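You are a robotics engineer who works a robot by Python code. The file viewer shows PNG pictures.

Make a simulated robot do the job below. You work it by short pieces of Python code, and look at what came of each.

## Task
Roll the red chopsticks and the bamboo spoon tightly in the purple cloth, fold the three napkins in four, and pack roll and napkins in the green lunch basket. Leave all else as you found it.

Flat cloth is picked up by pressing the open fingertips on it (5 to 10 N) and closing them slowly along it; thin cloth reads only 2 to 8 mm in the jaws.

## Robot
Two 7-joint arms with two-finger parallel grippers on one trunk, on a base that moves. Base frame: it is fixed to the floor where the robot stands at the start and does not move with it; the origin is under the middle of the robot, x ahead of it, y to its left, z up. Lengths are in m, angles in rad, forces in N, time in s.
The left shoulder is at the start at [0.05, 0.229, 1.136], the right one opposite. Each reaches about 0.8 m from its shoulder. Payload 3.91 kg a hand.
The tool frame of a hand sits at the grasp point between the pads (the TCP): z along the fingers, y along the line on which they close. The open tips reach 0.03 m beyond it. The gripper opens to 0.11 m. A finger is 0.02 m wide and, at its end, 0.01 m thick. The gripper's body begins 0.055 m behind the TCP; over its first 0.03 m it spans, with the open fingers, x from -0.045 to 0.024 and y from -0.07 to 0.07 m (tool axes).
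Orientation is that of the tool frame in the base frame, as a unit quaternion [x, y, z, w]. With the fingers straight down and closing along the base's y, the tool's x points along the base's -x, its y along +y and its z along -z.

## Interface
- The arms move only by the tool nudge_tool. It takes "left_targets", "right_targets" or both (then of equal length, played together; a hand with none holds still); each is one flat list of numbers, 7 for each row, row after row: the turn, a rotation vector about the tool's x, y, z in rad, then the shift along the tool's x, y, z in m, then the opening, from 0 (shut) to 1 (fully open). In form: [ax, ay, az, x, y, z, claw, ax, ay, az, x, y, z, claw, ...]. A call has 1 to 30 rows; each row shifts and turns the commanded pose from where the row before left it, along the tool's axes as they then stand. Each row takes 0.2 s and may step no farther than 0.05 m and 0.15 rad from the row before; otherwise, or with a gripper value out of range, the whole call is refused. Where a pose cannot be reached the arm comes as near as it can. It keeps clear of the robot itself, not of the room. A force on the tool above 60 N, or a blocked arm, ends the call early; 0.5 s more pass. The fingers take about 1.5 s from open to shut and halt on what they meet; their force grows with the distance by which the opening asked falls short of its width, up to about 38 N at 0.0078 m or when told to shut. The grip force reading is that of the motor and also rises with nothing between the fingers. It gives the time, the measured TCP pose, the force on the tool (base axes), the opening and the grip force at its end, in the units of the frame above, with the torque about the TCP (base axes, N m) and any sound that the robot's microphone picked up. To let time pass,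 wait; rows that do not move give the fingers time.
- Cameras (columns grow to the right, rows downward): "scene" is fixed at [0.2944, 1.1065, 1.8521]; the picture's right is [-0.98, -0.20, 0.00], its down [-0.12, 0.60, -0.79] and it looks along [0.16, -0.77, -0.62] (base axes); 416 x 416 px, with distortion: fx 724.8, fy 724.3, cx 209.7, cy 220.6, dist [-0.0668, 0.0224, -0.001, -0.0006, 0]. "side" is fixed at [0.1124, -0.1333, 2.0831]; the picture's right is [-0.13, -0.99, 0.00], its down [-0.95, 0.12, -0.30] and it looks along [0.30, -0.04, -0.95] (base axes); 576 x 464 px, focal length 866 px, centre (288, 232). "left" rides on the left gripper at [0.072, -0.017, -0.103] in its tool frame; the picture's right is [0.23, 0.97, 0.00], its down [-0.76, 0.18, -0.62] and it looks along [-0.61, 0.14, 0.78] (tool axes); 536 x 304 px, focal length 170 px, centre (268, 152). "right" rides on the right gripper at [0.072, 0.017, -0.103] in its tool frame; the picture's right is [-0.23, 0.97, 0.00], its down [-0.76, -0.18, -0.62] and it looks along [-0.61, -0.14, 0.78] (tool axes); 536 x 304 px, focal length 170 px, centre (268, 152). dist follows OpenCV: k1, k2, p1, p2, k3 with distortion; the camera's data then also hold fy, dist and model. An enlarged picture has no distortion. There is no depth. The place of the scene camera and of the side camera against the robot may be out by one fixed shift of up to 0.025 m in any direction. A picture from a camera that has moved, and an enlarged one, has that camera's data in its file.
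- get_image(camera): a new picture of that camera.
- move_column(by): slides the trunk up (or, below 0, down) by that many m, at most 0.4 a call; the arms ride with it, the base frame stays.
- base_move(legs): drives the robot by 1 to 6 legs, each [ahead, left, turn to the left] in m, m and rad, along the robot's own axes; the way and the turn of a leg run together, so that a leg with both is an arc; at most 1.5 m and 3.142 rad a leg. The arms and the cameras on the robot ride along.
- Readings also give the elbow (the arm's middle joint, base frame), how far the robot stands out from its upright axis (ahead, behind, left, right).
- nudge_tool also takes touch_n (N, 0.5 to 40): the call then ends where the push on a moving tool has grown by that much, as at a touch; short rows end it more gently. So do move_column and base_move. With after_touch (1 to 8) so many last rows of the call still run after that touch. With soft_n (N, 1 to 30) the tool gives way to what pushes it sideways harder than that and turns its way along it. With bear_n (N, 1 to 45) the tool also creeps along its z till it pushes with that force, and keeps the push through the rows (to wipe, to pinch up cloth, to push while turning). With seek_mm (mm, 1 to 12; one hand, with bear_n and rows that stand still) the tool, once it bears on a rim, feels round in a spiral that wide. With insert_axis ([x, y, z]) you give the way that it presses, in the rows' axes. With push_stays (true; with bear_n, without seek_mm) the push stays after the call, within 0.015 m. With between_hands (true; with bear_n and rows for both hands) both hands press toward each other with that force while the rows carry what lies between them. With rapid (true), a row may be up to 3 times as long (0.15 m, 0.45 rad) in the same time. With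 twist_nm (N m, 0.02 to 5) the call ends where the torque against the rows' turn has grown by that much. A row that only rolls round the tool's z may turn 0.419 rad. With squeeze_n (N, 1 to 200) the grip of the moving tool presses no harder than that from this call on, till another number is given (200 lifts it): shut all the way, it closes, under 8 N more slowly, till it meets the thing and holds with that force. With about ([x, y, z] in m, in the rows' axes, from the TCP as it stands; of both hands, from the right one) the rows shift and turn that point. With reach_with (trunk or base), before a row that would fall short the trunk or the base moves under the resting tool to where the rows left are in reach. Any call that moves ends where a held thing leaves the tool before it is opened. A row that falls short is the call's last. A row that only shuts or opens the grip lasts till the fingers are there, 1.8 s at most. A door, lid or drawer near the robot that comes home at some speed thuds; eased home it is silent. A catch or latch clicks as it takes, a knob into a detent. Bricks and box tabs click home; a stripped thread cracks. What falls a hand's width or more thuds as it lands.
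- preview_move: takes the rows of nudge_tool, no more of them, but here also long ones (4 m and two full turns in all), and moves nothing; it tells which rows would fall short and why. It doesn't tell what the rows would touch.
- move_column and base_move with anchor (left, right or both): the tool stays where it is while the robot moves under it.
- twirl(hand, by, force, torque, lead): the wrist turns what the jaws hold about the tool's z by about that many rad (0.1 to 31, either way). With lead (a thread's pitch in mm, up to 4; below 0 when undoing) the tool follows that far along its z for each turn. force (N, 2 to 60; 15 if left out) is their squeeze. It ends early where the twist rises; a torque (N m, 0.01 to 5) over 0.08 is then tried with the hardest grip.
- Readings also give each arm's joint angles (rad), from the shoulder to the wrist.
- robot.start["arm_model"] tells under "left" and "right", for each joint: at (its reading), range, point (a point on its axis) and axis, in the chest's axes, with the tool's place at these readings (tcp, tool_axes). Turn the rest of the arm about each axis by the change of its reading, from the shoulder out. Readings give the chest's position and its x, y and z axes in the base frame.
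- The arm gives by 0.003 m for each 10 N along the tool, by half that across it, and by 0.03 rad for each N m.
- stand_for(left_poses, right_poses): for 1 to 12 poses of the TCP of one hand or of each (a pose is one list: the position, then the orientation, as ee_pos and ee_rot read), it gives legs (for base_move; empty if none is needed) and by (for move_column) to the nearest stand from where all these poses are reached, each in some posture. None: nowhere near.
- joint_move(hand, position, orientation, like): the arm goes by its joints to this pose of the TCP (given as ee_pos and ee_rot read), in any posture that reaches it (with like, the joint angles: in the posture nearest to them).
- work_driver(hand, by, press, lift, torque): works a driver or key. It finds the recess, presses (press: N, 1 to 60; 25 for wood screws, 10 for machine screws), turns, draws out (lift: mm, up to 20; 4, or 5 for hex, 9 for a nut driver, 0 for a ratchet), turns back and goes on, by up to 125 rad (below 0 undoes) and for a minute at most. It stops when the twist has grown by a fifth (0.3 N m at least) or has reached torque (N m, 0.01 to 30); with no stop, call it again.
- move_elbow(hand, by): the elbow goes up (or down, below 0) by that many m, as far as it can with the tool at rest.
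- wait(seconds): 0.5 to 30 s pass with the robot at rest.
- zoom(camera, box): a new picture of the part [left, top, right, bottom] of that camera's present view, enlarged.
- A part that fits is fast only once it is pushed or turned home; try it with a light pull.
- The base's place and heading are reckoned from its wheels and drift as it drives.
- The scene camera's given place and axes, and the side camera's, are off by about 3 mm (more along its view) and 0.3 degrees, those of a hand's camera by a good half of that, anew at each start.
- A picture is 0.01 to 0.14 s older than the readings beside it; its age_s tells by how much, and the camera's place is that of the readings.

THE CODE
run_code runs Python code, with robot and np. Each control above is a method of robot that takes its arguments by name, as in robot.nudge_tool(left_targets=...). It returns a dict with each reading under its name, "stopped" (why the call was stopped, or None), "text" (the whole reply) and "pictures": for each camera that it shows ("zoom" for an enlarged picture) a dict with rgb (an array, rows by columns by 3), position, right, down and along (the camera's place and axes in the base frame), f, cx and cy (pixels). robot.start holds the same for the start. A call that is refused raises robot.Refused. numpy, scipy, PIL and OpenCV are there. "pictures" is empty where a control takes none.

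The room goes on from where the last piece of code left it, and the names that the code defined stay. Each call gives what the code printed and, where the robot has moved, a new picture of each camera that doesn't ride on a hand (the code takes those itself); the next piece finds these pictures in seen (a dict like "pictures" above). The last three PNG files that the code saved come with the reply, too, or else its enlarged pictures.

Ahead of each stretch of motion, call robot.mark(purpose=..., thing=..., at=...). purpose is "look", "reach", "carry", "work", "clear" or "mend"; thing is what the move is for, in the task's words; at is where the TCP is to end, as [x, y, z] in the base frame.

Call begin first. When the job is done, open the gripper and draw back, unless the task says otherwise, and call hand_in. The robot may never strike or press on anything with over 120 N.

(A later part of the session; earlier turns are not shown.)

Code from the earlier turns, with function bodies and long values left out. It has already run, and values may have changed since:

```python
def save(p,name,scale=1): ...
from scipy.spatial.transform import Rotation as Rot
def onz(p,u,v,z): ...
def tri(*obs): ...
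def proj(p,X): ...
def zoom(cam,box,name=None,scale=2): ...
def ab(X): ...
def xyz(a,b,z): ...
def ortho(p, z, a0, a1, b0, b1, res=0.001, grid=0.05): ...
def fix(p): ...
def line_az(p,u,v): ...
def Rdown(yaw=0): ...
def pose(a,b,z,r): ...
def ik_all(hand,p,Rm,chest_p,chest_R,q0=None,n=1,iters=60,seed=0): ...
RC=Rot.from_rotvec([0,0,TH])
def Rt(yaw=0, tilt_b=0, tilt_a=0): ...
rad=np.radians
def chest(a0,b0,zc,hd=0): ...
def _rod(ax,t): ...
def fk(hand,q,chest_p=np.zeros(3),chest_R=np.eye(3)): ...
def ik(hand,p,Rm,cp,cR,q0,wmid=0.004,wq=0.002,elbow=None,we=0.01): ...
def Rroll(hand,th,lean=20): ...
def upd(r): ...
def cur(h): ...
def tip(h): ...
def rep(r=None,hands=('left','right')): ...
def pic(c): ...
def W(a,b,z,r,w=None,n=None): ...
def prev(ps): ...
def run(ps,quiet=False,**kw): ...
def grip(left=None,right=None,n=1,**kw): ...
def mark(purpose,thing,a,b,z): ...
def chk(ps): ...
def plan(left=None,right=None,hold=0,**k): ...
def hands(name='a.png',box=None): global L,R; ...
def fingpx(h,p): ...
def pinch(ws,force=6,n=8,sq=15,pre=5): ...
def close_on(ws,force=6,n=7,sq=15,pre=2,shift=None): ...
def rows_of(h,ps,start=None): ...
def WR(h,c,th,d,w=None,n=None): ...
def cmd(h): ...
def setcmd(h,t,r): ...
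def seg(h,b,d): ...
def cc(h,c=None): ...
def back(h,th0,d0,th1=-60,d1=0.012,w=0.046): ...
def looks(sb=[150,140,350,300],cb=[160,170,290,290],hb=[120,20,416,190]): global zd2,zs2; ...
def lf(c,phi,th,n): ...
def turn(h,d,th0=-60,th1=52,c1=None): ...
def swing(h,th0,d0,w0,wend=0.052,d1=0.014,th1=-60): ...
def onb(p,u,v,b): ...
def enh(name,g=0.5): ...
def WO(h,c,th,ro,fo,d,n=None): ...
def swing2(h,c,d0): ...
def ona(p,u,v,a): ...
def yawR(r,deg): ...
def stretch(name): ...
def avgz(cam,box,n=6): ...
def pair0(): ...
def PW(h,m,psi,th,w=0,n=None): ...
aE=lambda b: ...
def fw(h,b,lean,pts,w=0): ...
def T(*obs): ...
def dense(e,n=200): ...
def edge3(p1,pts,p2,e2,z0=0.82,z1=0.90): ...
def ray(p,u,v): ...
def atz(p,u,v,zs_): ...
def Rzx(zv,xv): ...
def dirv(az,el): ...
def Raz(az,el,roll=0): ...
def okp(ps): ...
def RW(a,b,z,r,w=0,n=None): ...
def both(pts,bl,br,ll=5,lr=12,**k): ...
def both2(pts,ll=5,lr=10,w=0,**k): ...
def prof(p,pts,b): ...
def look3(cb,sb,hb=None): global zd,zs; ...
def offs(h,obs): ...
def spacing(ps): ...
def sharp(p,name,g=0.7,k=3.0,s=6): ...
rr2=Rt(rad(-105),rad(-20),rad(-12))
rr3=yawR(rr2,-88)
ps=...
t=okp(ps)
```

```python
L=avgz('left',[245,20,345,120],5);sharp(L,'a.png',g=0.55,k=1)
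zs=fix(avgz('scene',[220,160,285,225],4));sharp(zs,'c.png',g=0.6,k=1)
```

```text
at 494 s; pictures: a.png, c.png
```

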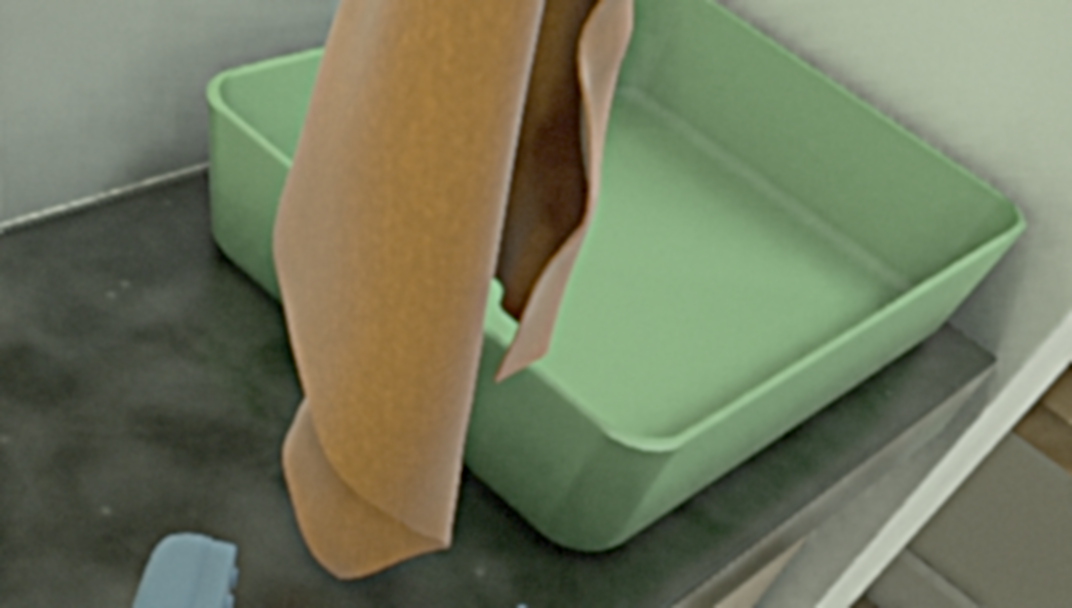

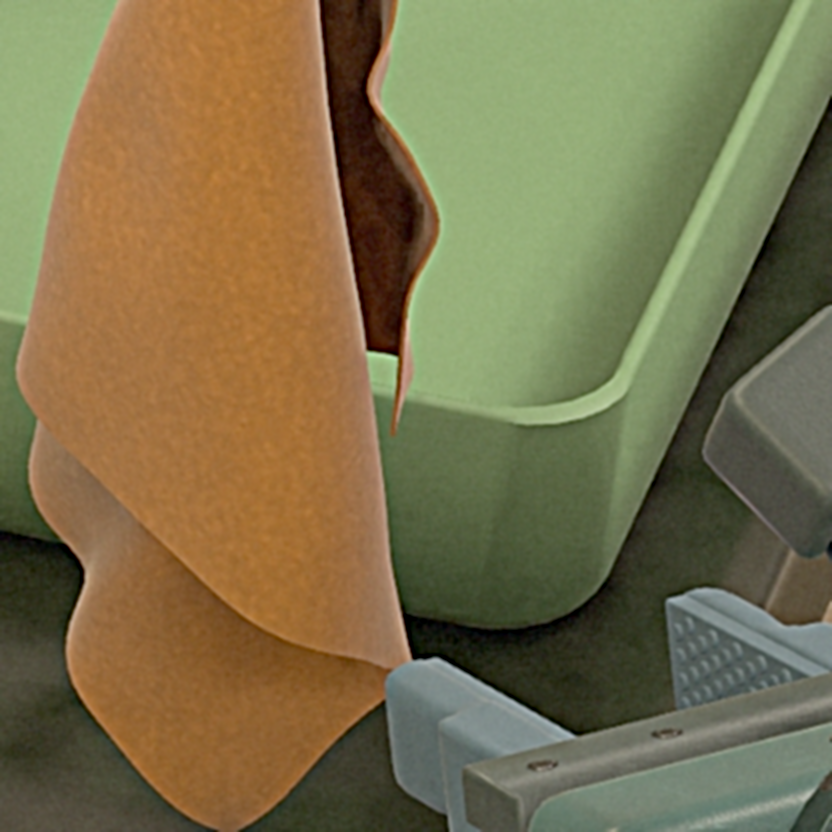

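```python
F=T((L,498,381),(zs,393,435));print(F,T((L,545,355),(zs,412,380)),'lobe',T((L,450,545),(zs,410,660)))
zd0=fix(zoom('side',[180,110,360,270]))
t_old=np.array([0.5525,-0.06,1.1237])-[0.0066,0.001,-0.011];t_new=tip('right')-[0.0066,0.001,-0.011]
Q=Rot.from_rotvec([0,0,rad(-88)]).as_matrix()
zt_=dict(zd0);zt_['position']=xyz(*t_new)+Q@(zd0['position']-xyz(*t_old))
for k in('right','down','along'):zt_[k]=Q@np.array(zd0[k])
print(T((L,498,381),(zt_,551,505)),T((zs,393,435),(zt_,551,505)),'lobe',T((zs,410,660),(zt_,587,610)))
print('left tips', T((zs,669,600),(L,522,606)), tip('left'))
```

```text
[ 0.4763 -0.097   0.9313] [ 0.4785 -0.1174  0.9291] lobe [ 0.4701 -0.0921  0.8877]
[ 0.4848 -0.1108  0.9202] [ 0.4828 -0.1112  0.9201] lobe [ 0.4741 -0.0966  0.8838]
left tips [ 4.058e-01 -7.000e-04  9.825e-01] [4.25212488e-01 5.28922458e-05 9.59358434e-01]
at 494 s; pictures: 886_zoom.png
```

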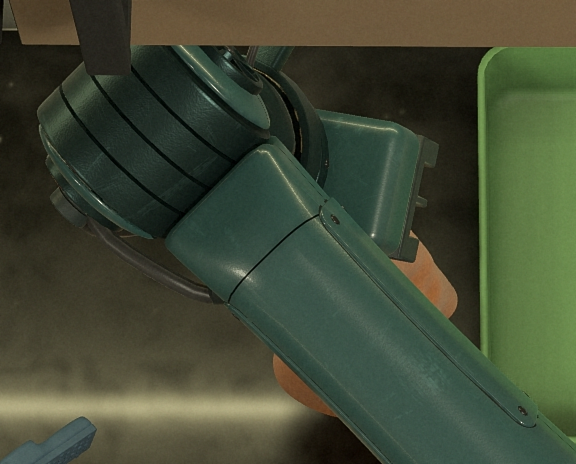

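```python
F=np.array([0.484,-0.110,0.921]);az,el=-38,14;d=dirv(az,el);up=dirv(az,el-90);lat=np.cross(d,up)  # lat: to the right
print(lat)
g=F+0.016*d+0.008*up+0.011*lat
mark('reach','orange napkin, second corner',*(g-0.03*d))
ps=plan(left=[W(*(g-0.042*d),Raz(az,el),0.03)],N=8)
t=okp(ps);print(t)
if 'every row is in reach' in t:
    run(ps)
    L1=L;L=avgz('left',[200,40,340,160],3);sharp(L,'a.png',g=0.6,k=0.7)
    zs=fix(avgz('scene',[225,165,295,235],3));sharp(zs,'c.png',g=0.6,k=0.7)
```

```text
[-6.15661475e-01 -7.88010754e-01 -1.38777878e-17]
left hand would fall short: row 8 (row 8: joint 5 at its end (1 is at the shoulder); short by 0.004 m and 0.017 rad; another posture of the arm reaches the last pose; with reach_with the robot looks for a place from which the rows are in reach)
at 494 s; pictures: scene, side
```

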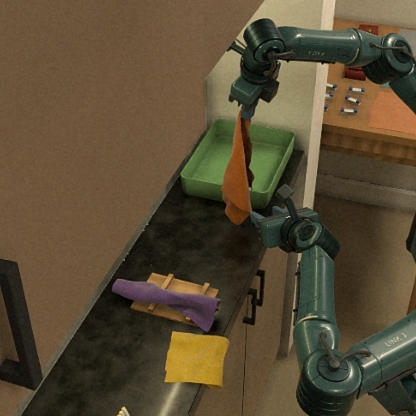

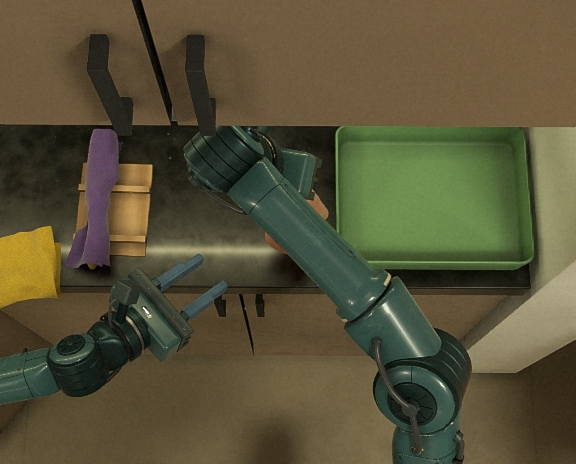

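```python
az,el=-40,21;d=dirv(az,el);up=dirv(az,el-90);lat=np.cross(d,up)
g=F+0.016*d+0.008*up+0.011*lat
print(okp(plan(left=[W(*(g-0.042*d),Raz(az,el),0.03),W(*(g+0.01*d),Raz(az,el),0.03)])))
ps=plan(left=[W(*(g-0.042*d),Raz(az,el),0.03)],N=8)
t=okp(ps);print(t)
if 'every row is in reach' in t:
    run(ps)
    L1=L;L=avgz('left',[200,40,340,160],3);sharp(L,'a.png',g=0.6,k=0.7)
    zs=fix(avgz('scene',[225,165,295,235],3));sharp(zs,'c.png',g=0.6,k=0.7)
```

```text
every row is in reach
every row is in reach
t 496.4 stopped: None
  left tip [ 0.4602 -0.1051  0.9385] x [ 0.28 -0.23  0.93] z [ 0.71 -0.6  -0.36] w 0.0299 gf 0.1 F [-0.5, -2.2, -1.5] 
      q [1.52, 0.49, -1.48, 2.12, -2.65, 1.01, 1.23] elbow [0.3  0.33 0.99]
   ["left joints allow a turn about the tool's z of: [5.061, -2.793]"]
at 497 s; pictures: scene, side, a.png, c.png
```

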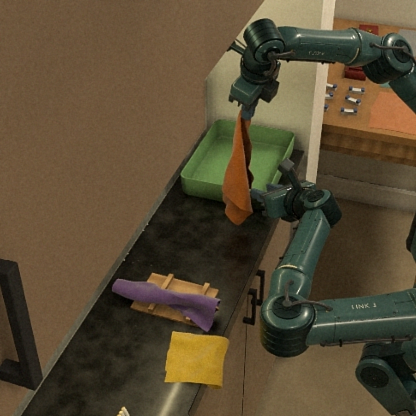

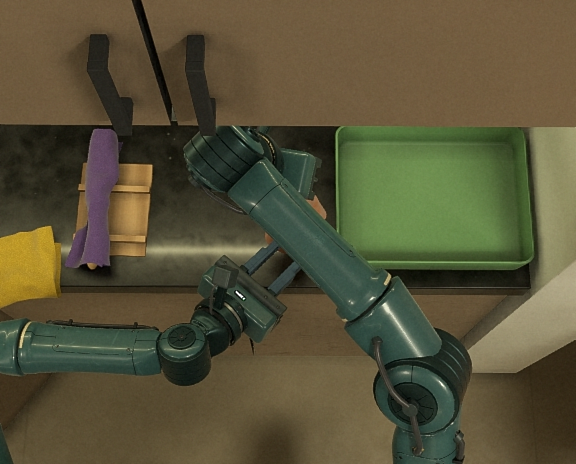

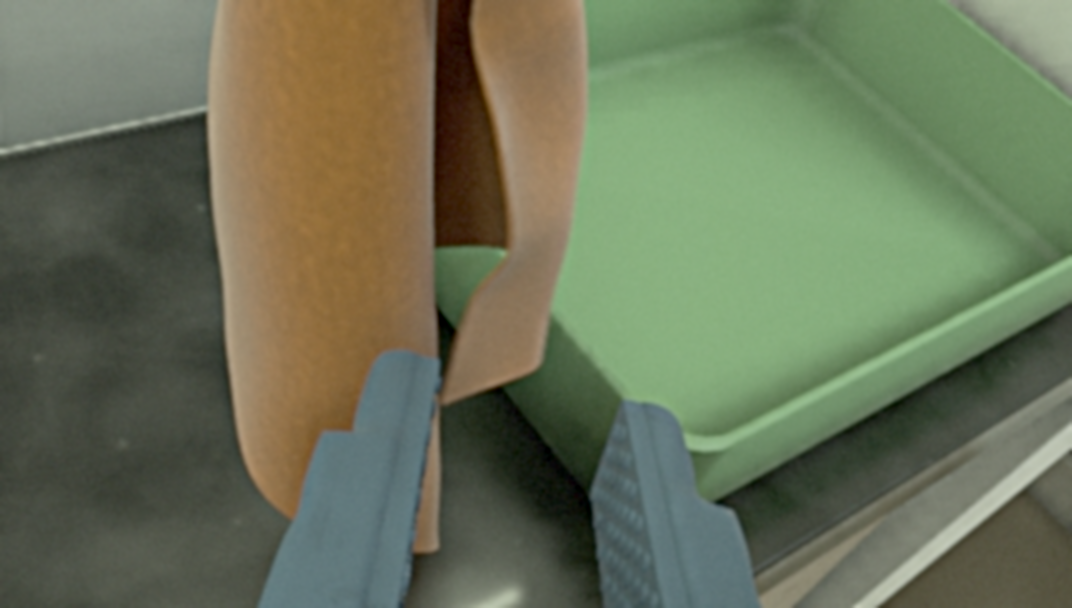

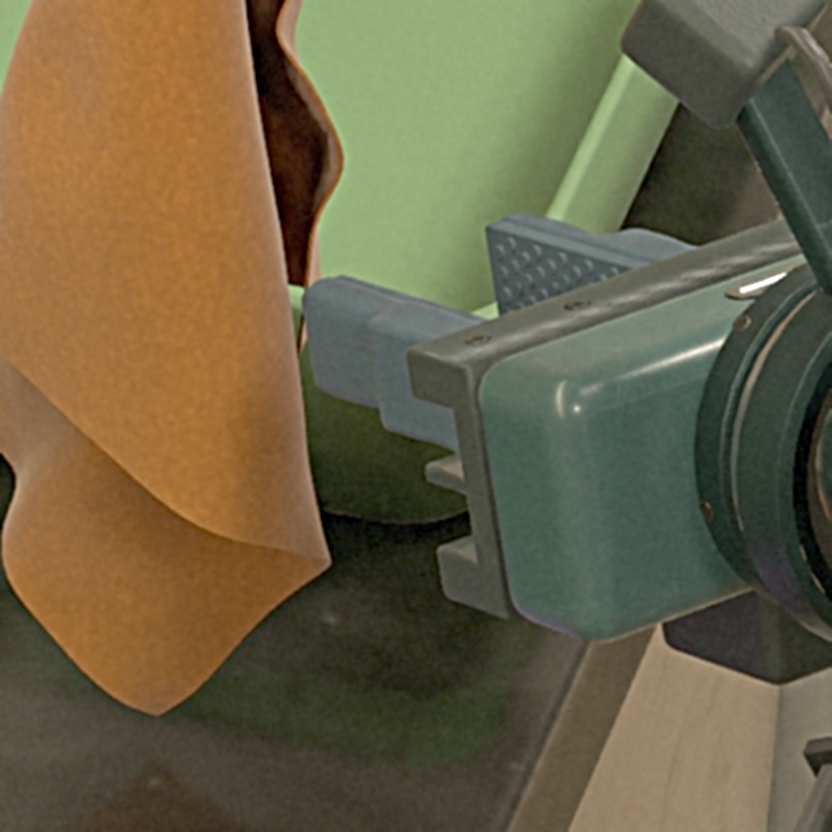

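```python
F=T((L1,498,381),(L,440,403));Fk=T((L1,545,355),(L,542,368));Lo=T((L1,450,545),(L,438,550));print(F,Fk,Lo)
print(T((L,440,403),(zs,301,352)),T((L,438,550),(zs,330,565)))
t0=tip('left')
for nm,X in(('F',F),('kink',Fk),('lobe',Lo)):print(nm,'along %.4f lat %.4f up %.4f'%((X-t0)@d,(X-t0)@lat,(X-t0)@up))
e=edge3(L,[(470,300),(505,255),(500,180),(480,70)],zs,[(301,352),(305,290),(318,215),(340,165),(325,110),(288,40)],0.9,1.0)
for X in e:print('edge along %.4f lat %.4f up %.4f'%((X-t0)@d,(X-t0)@lat,(X-t0)@up))
```

```text
[ 0.4773 -0.099   0.9295] [ 0.4834 -0.1296  0.9203] [ 0.476  -0.1054  0.8731]
[ 0.4781 -0.1     0.9273] [ 0.4721 -0.1035  0.8771]
F along 0.0118 lat -0.0157 up -0.0051
kink along 0.0378 lat 0.0038 up -0.0050
lobe along 0.0349 lat -0.0099 up -0.0567
(470, 300) [ 0.4761 -0.1003  0.9555] 0.3
(505, 255) [ 0.4739 -0.1034  0.9655] 0.4
(500, 180) [ 0.4747 -0.0999  0.979 ] 0.4
(480, 70) [ 0.479  -0.0967  0.9925] 0.5
edge along 0.0024 lat -0.0139 up 0.0191
edge along -0.0009 lat -0.0101 up 0.0286
edge along -0.0073 lat -0.0133 up 0.0406
edge along -0.0110 lat -0.0185 up 0.0536
at 497 s; pictures: none, as the robot has not moved
```

```python
rr4=rr3*Rot.from_rotvec([0,0,rad(-88)])
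print(np.round((RC.inv()*rr4).as_matrix()[:,0],2))
ps=plan(right=[RW(0.505,-0.108,1.118,rr4)],left=[W(*(t0-0.025*d+0.005*lat),Raz(az,el),0.03)],N=14)
t=okp(ps);print(t)
if 'every row is in reach' in t:
    run(ps);upd(robot.wait(seconds=0.8))
    L=avgz('left',[200,30,360,160],3);sharp(L,'a.png',g=0.6,k=0.7)
    zs=fix(avgz('scene',[220,160,295,235],3));sharp(zs,'c.png',g=0.6,k=0.7)
    R=zoom('right',[180,0,330,130],'b.png')
```

```text
[ 0.32  0.91 -0.26]
every row is in reach
t 499.9 stopped: None
  left tip [ 0.4393 -0.0949  0.9469] x [ 0.27 -0.23  0.93] z [ 0.71 -0.6  -0.36] w 0.0299 gf 0.0 F [-0.7, -2.2, -1.6] 
      q [1.53, 0.52, -1.46, 2.21, -2.63, 1.07, 1.24] elbow [0.3  0.34 1.  ]
  right tip [ 0.5084 -0.1083  1.1087] x [ 0.33  0.91 -0.26] z [ 0.2  -0.34 -0.92] w 0.0018 gf 22.3 F [0.5, 0.3, -0.4] 
      q [2.3, -0.06, -1.92, 0.73, -1.23, 1.95, -0.63] elbow [ 0.25 -0.22  1.21]
   ["left joints allow a turn about the tool's z of: [5.236, -2.793]", "right joints allow a turn about the tool's z of: [3.665, -2.269]"]
at 501 s; pictures: scene, side, a.png, c.png, b.png
```

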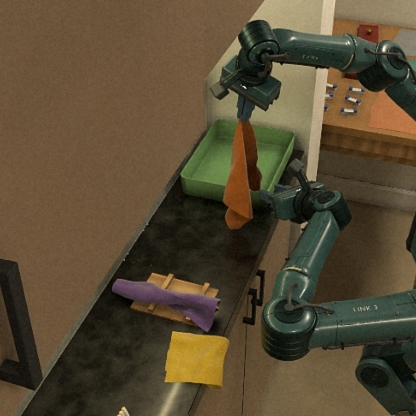

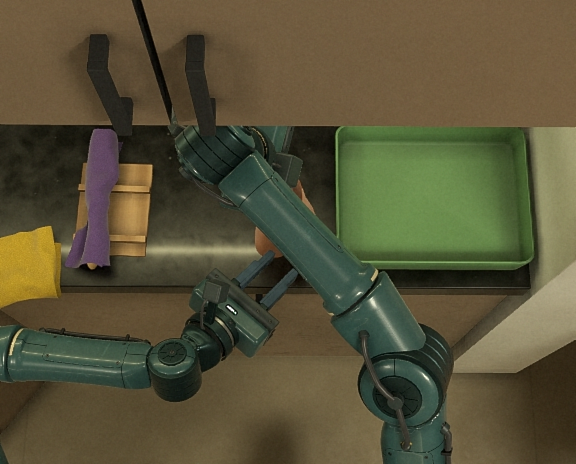

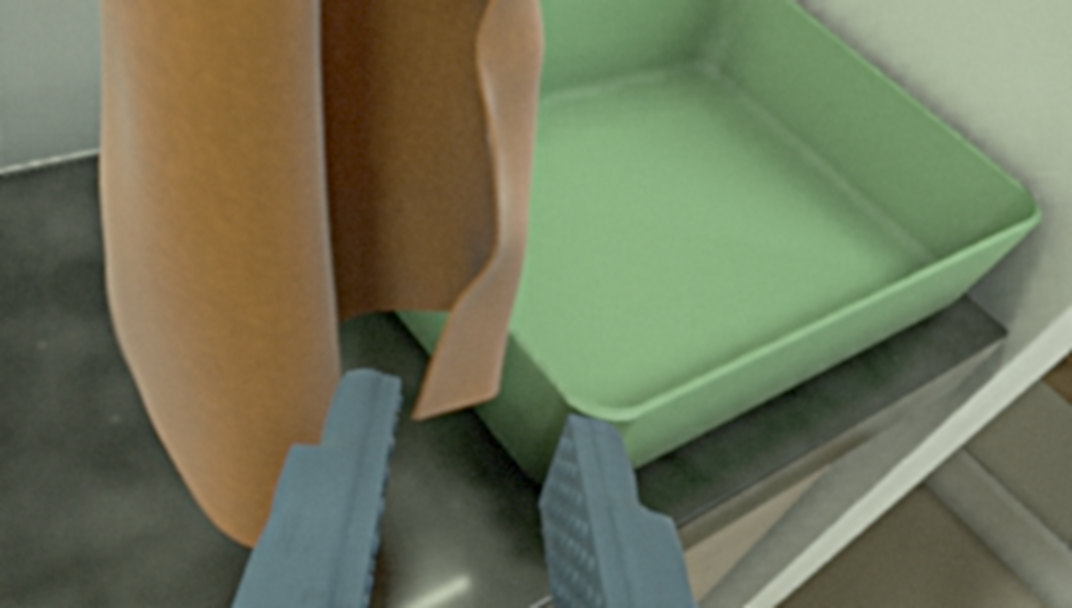

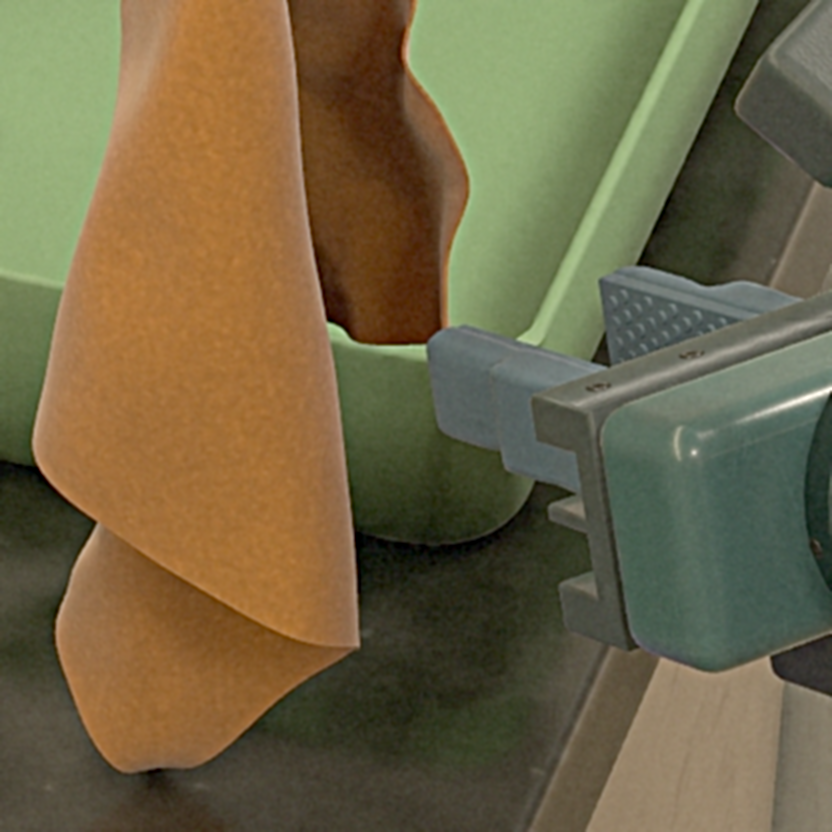

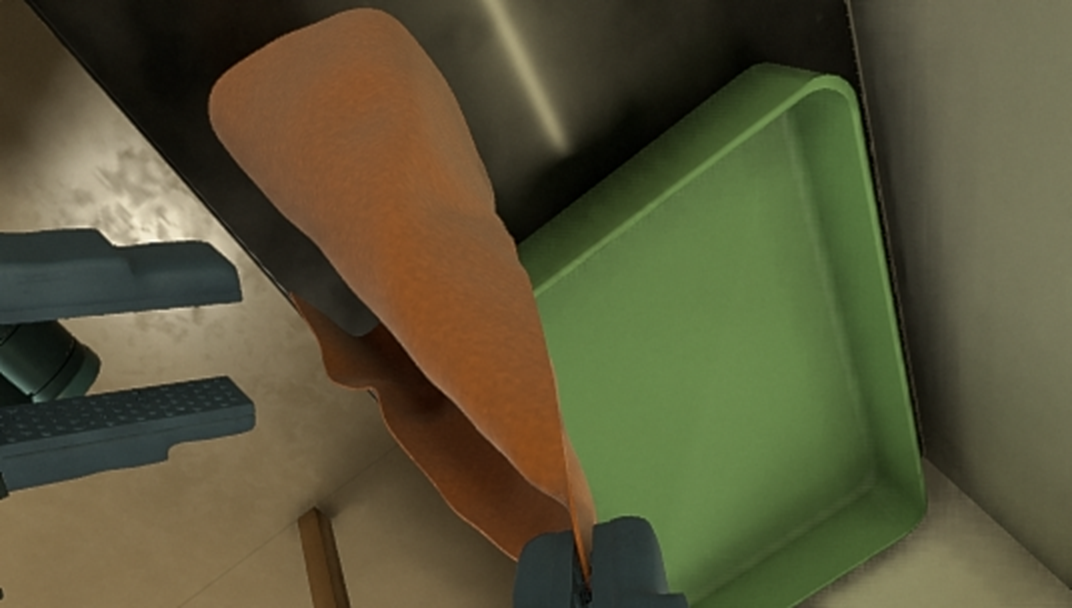

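```python
F=T((L,413,419),(R,291,292));f1=T((L,401,379),(R,241,299));f2=T((L,571,417),(R,254,405));o=offs('left',[f1,f2]);print(F,f1,f2,o)
F=F+o;t0=tip('left');print('along %.4f lat %.4f up %.4f'%((F-t0)@d,(F-t0)@lat,(F-t0)@up))
print(2*proj(L,xyz(*F)))
```

```text
[ 0.4656 -0.1008  0.9215] [ 0.4573 -0.0862  0.949 ] [ 0.4355 -0.1117  0.9488] [-0.00430282  0.00165182  0.00713173]
along 0.0247 lat -0.0109 up -0.0099
[[422.42848506 414.41609835]]
at 501 s; pictures: none, as the robot has not moved
```

```python
g=t0+0.041*d-0.003*up+0.0*lat
mark('reach','orange napkin, second corner',*(g-0.03*d))
ps=plan(left=[W(*g,Raz(az-4,el),0.03,n=6)])
run(ps)
L=zoom('left',[200,60,360,180],'b.png');R=zoom('right',[180,0,330,130],'c.png')
```

```text
t 503.3 stopped: None
  left tip [ 0.4682 -0.1185  0.9294] x [ 0.26 -0.25  0.93] z [ 0.67 -0.65 -0.36] w 0.0299 gf 0.1 F [-0.6, -1.9, -1.5] 
      q [1.51, 0.47, -1.5, 2.06, -2.63, 0.9, 1.17] elbow [0.3  0.32 0.99]
   ["left joints allow a turn about the tool's z of: [4.887, -2.967]"]
at 504 s; pictures: scene, side, b.png, c.png
```

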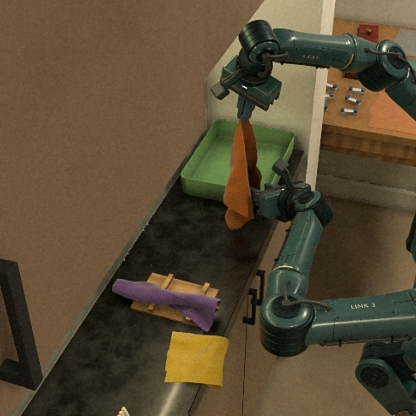

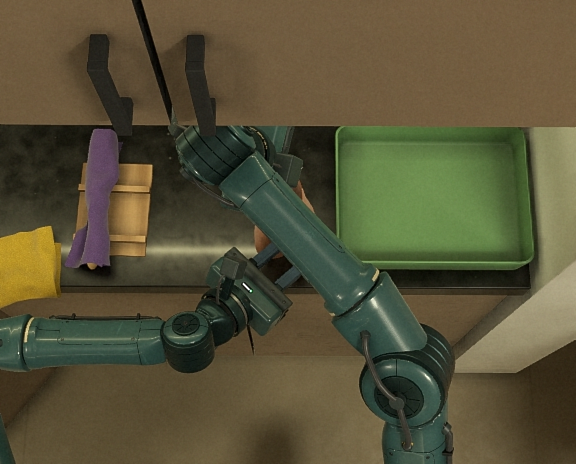

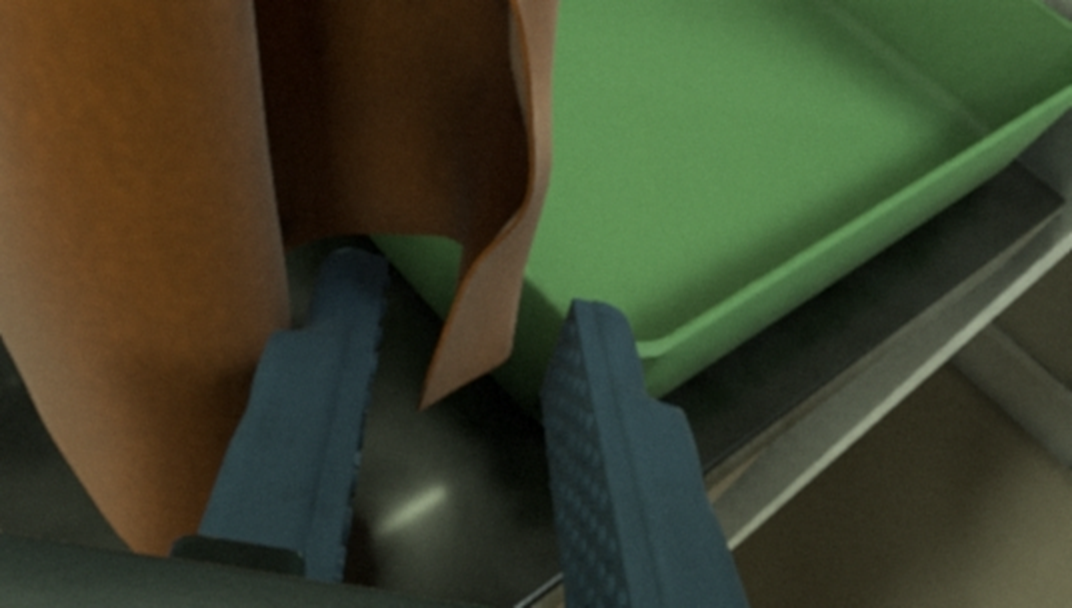

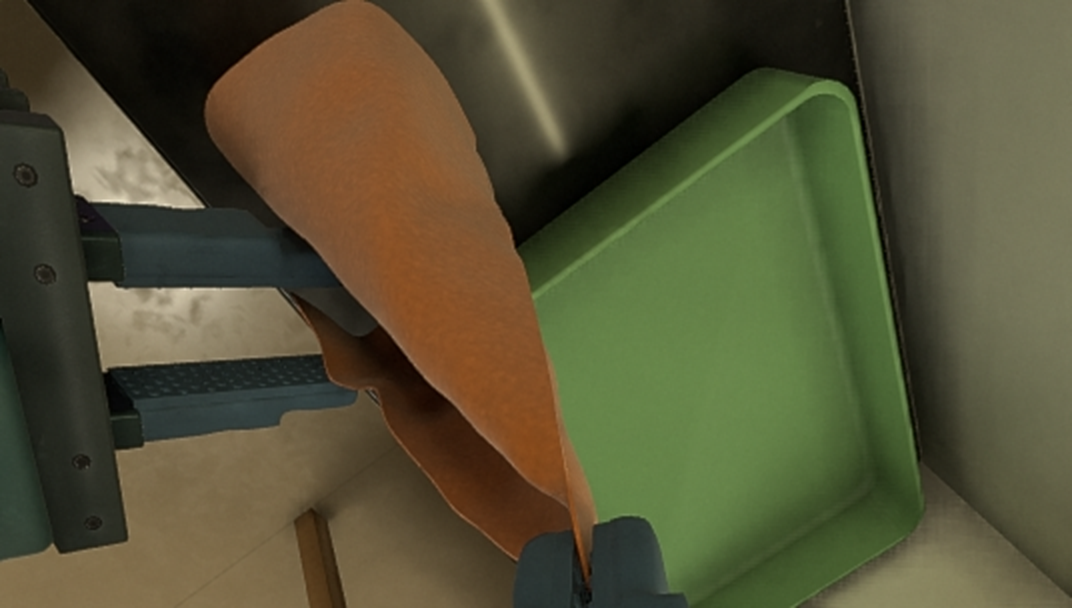

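```python
grip(left=0,squeeze_n=25)
mark('work','orange napkin, spread between the hands',0.455,0.05,1.08)
def Rw(th,lean=20): return Rt(-np.pi,rad(th),rad(-lean))
ps=plan(left=[W(0.445,-0.035,0.97,Raz(-62,42),0),W(0.45,0.047,1.05,Rroll('left',-5,8),0)],
        right=[RW(0.485,-0.12,1.095,Rt(rad(-145),rad(-12),rad(0))),RW(0.455,-0.128,1.055,Rw(-8))])
t=okp(ps);print(t,spacing(ps))
```

```text
t 505.3 stopped: None
  left tip [ 0.4686 -0.119   0.9292] x [ 0.26 -0.25  0.93] z [ 0.67 -0.65 -0.36] w 0.0018 gf 23.1 F [-0.4, -2.3, -1.3] 
      q [1.51, 0.47, -1.5, 2.05, -2.63, 0.9, 1.17] elbow [0.3  0.32 0.99]
   ["left joints allow a turn about the tool's z of: [4.887, -2.967]"]
every row is in reach [0.189 0.181 0.174 0.168 0.164 0.161 0.159 0.158 0.159 0.162 0.165 0.169
 0.173 0.175]
at 505 s; pictures: scene, side
```

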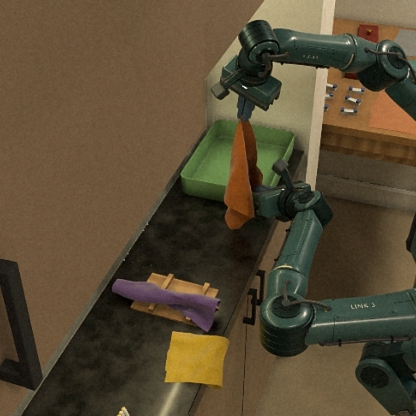

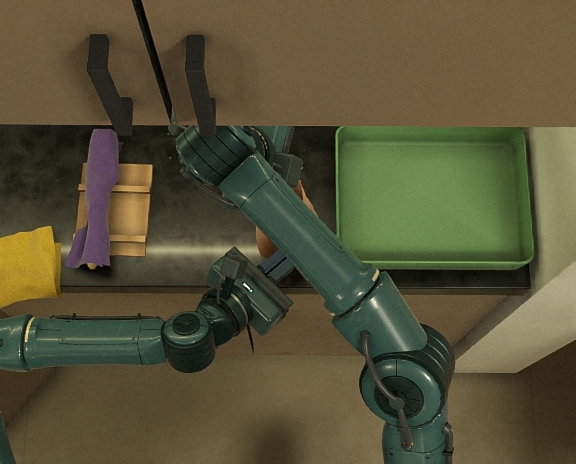

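```python
ps=plan(left=[W(0.445,-0.03,0.97,Raz(-62,42),0),W(0.45,0.055,1.05,Rroll('left',-5,8),0)],
        right=[RW(0.485,-0.12,1.095,Rt(rad(-145),rad(-12),rad(0))),RW(0.455,-0.128,1.055,Rw(-8))],N=16)
run(ps,squeeze_n=25);upd(robot.wait(seconds=0.6))
look3([170,110,330,270],[120,150,380,340])
```

```text
t 508.9 stopped: None
  left tip [0.4496 0.0541 1.0491] x [-0.01 -0.99  0.14] z [ 0.09 -0.14 -0.99] w 0.0018 gf 22.9 F [-0.6, -0.6, -0.7] 
      q [2.11, 0.44, -1.53, 1.36, -1.13, 1.75, -0.56] elbow [0.27 0.31 1.16]
  right tip [ 0.4582 -0.1273  1.047 ] x [ 0.99 -0.05  0.13] z [ 0.14  0.34 -0.93] w 0.0018 gf 22.8 F [0.5, 0.2, -0.1] 
      q [2.31, 0.58, -1.87, 1.47, -0.87, 1.41, 0.89] elbow [ 0.22 -0.41  1.18]
   ["left joints allow a turn about the tool's z of: [2.443, -4.014]", "right joints allow a turn about the tool's z of: [2.443, -4.014]"]
at 510 s; pictures: scene, side, a.png, c.png, b.png
```

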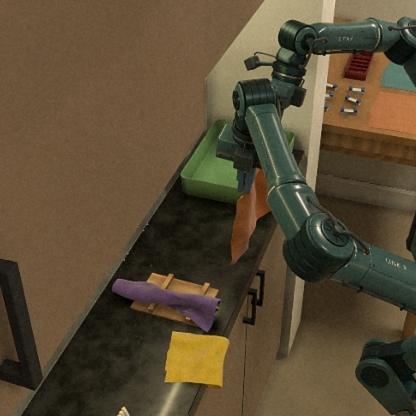

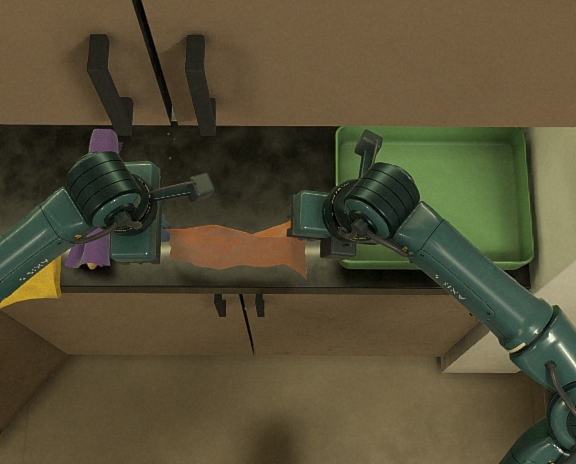

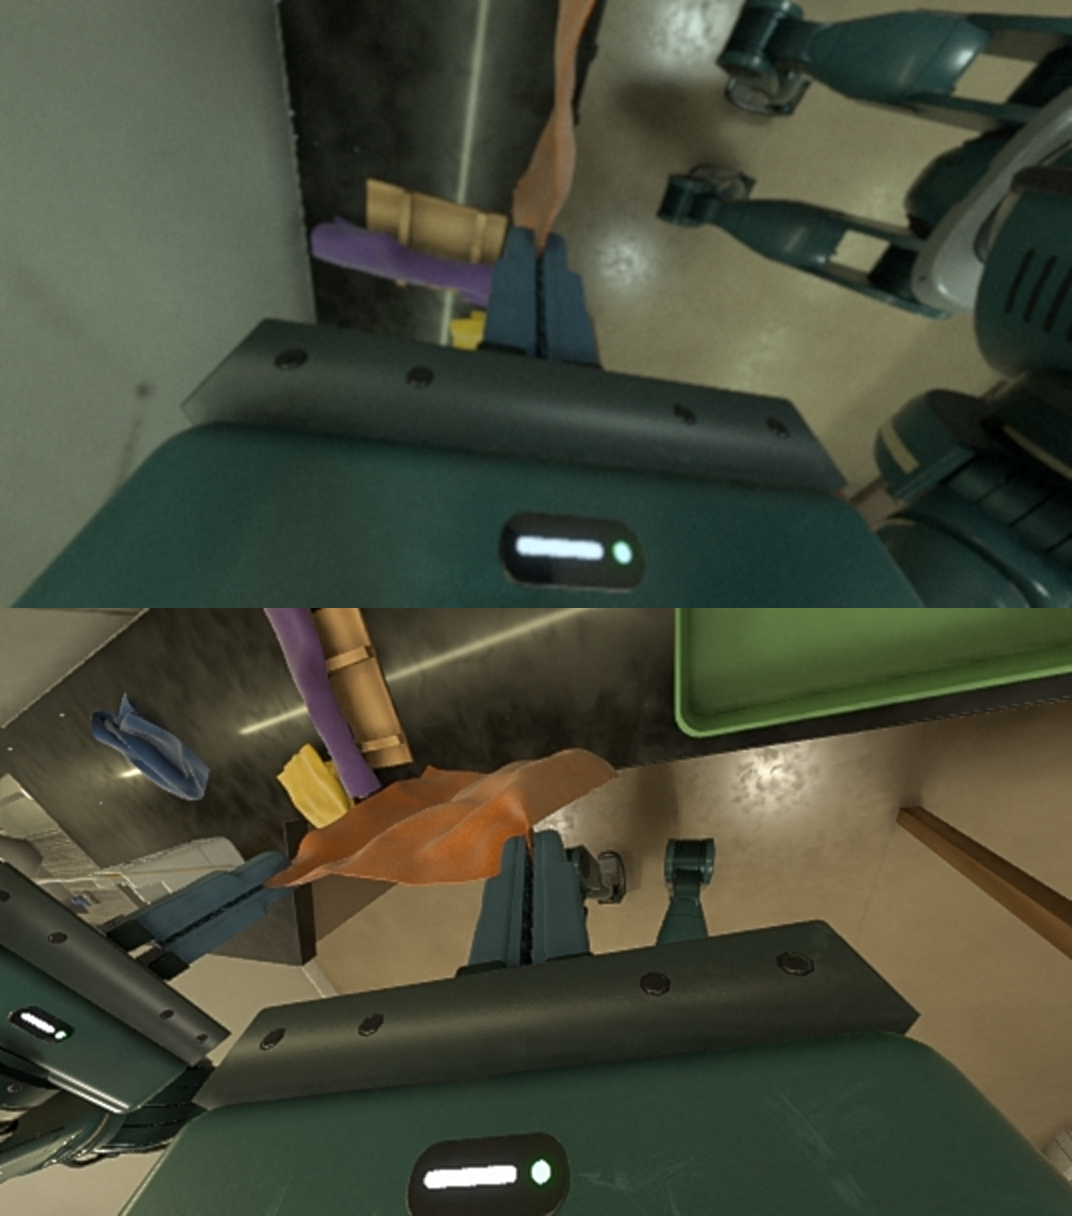

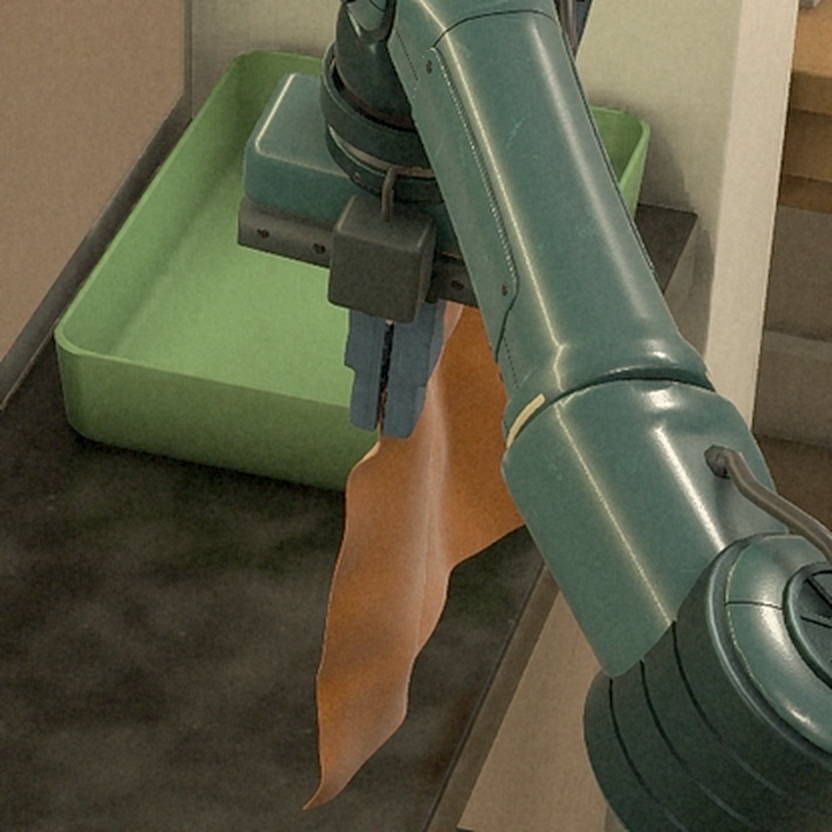

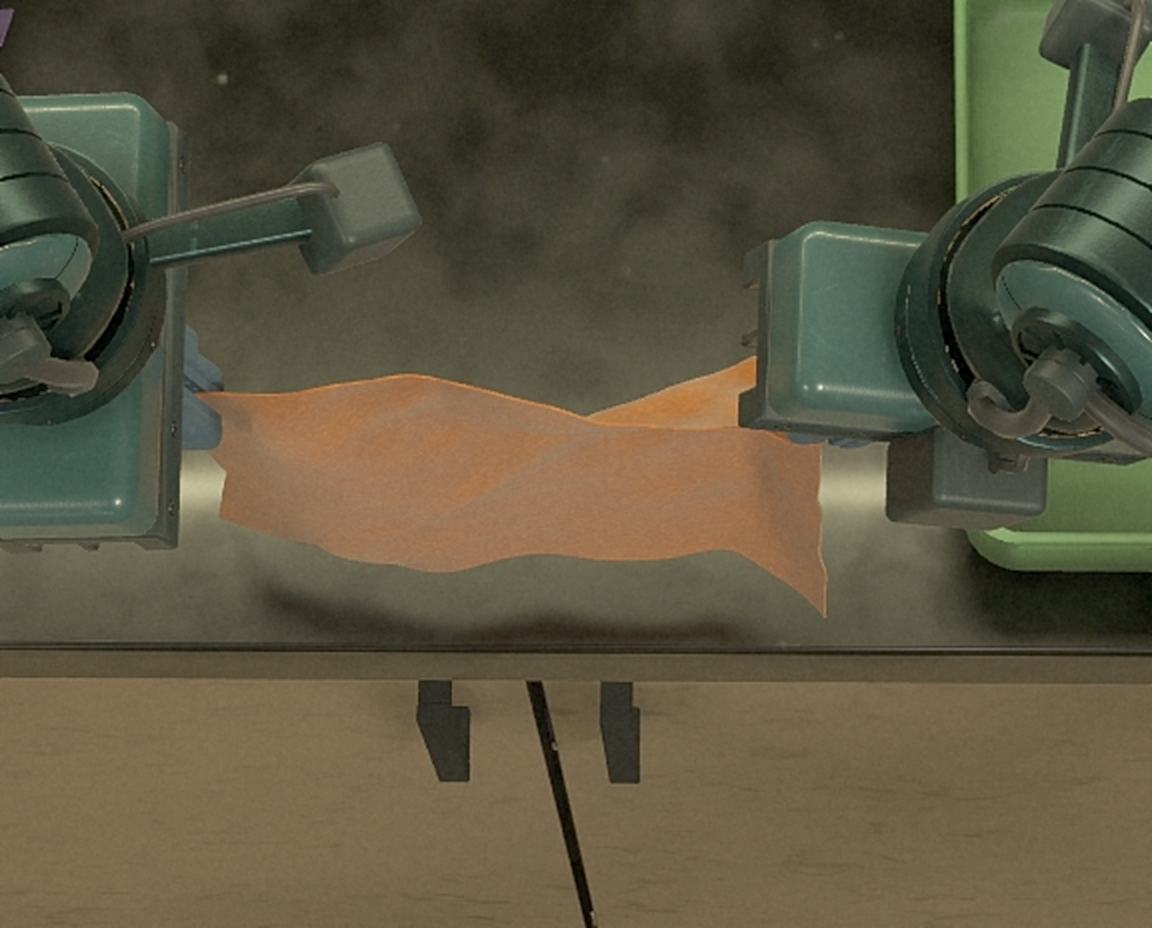

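```python
mark('work','orange napkin, first fold',0.50,0.055,0.86)
pts=[(0.413,1.035,-5,3),(0.403,0.985,-3,3),(0.45,0.95,0,3),(0.53,0.925,-2,4),(0.608,0.916,-4,6)]
ps=plan(left=[W(a,0.061,z,Rroll('left',th,7),0,n=n) for a,z,th,n in pts],right=[RW(a,-0.128,z+0.003,Rw(th-9),0,n=n) for a,z,th,n in pts])
t=okp(ps);print(t)
if 'every row is in reach' in t:
    run(ps,squeeze_n=25)
    look3([150,150,300,300],[130,120,360,310])
```

```text
every row is in reach
t 514.6 stopped: None
  left tip [0.6079 0.0608 0.9155] x [-0.01 -0.99  0.12] z [ 0.07 -0.12 -0.99] w 0.0018 gf 23.1 F [-0.6, -0.6, -0.5] 
      q [1.81, 0.07, -1.65, 0.53, -1.32, 1.63, -1.1] elbow [0.32 0.2  1.08]
  right tip [ 0.6116 -0.1281  0.9099] x [ 0.97 -0.09  0.21] z [ 0.23  0.34 -0.91] w 0.0018 gf 22.9 F [0.6, 0.6, 0.0] 
      q [1.93, 0.36, -1.93, 1.0, -1.0, 1.18, 0.6] elbow [ 0.3  -0.35  1.1 ]
   ["left joints allow a turn about the tool's z of: [1.92, -4.189]", "right joints allow a turn about the tool's z of: [2.618, -3.665]"]
at 515 s; pictures: scene, side, a.png, c.png, b.png
```

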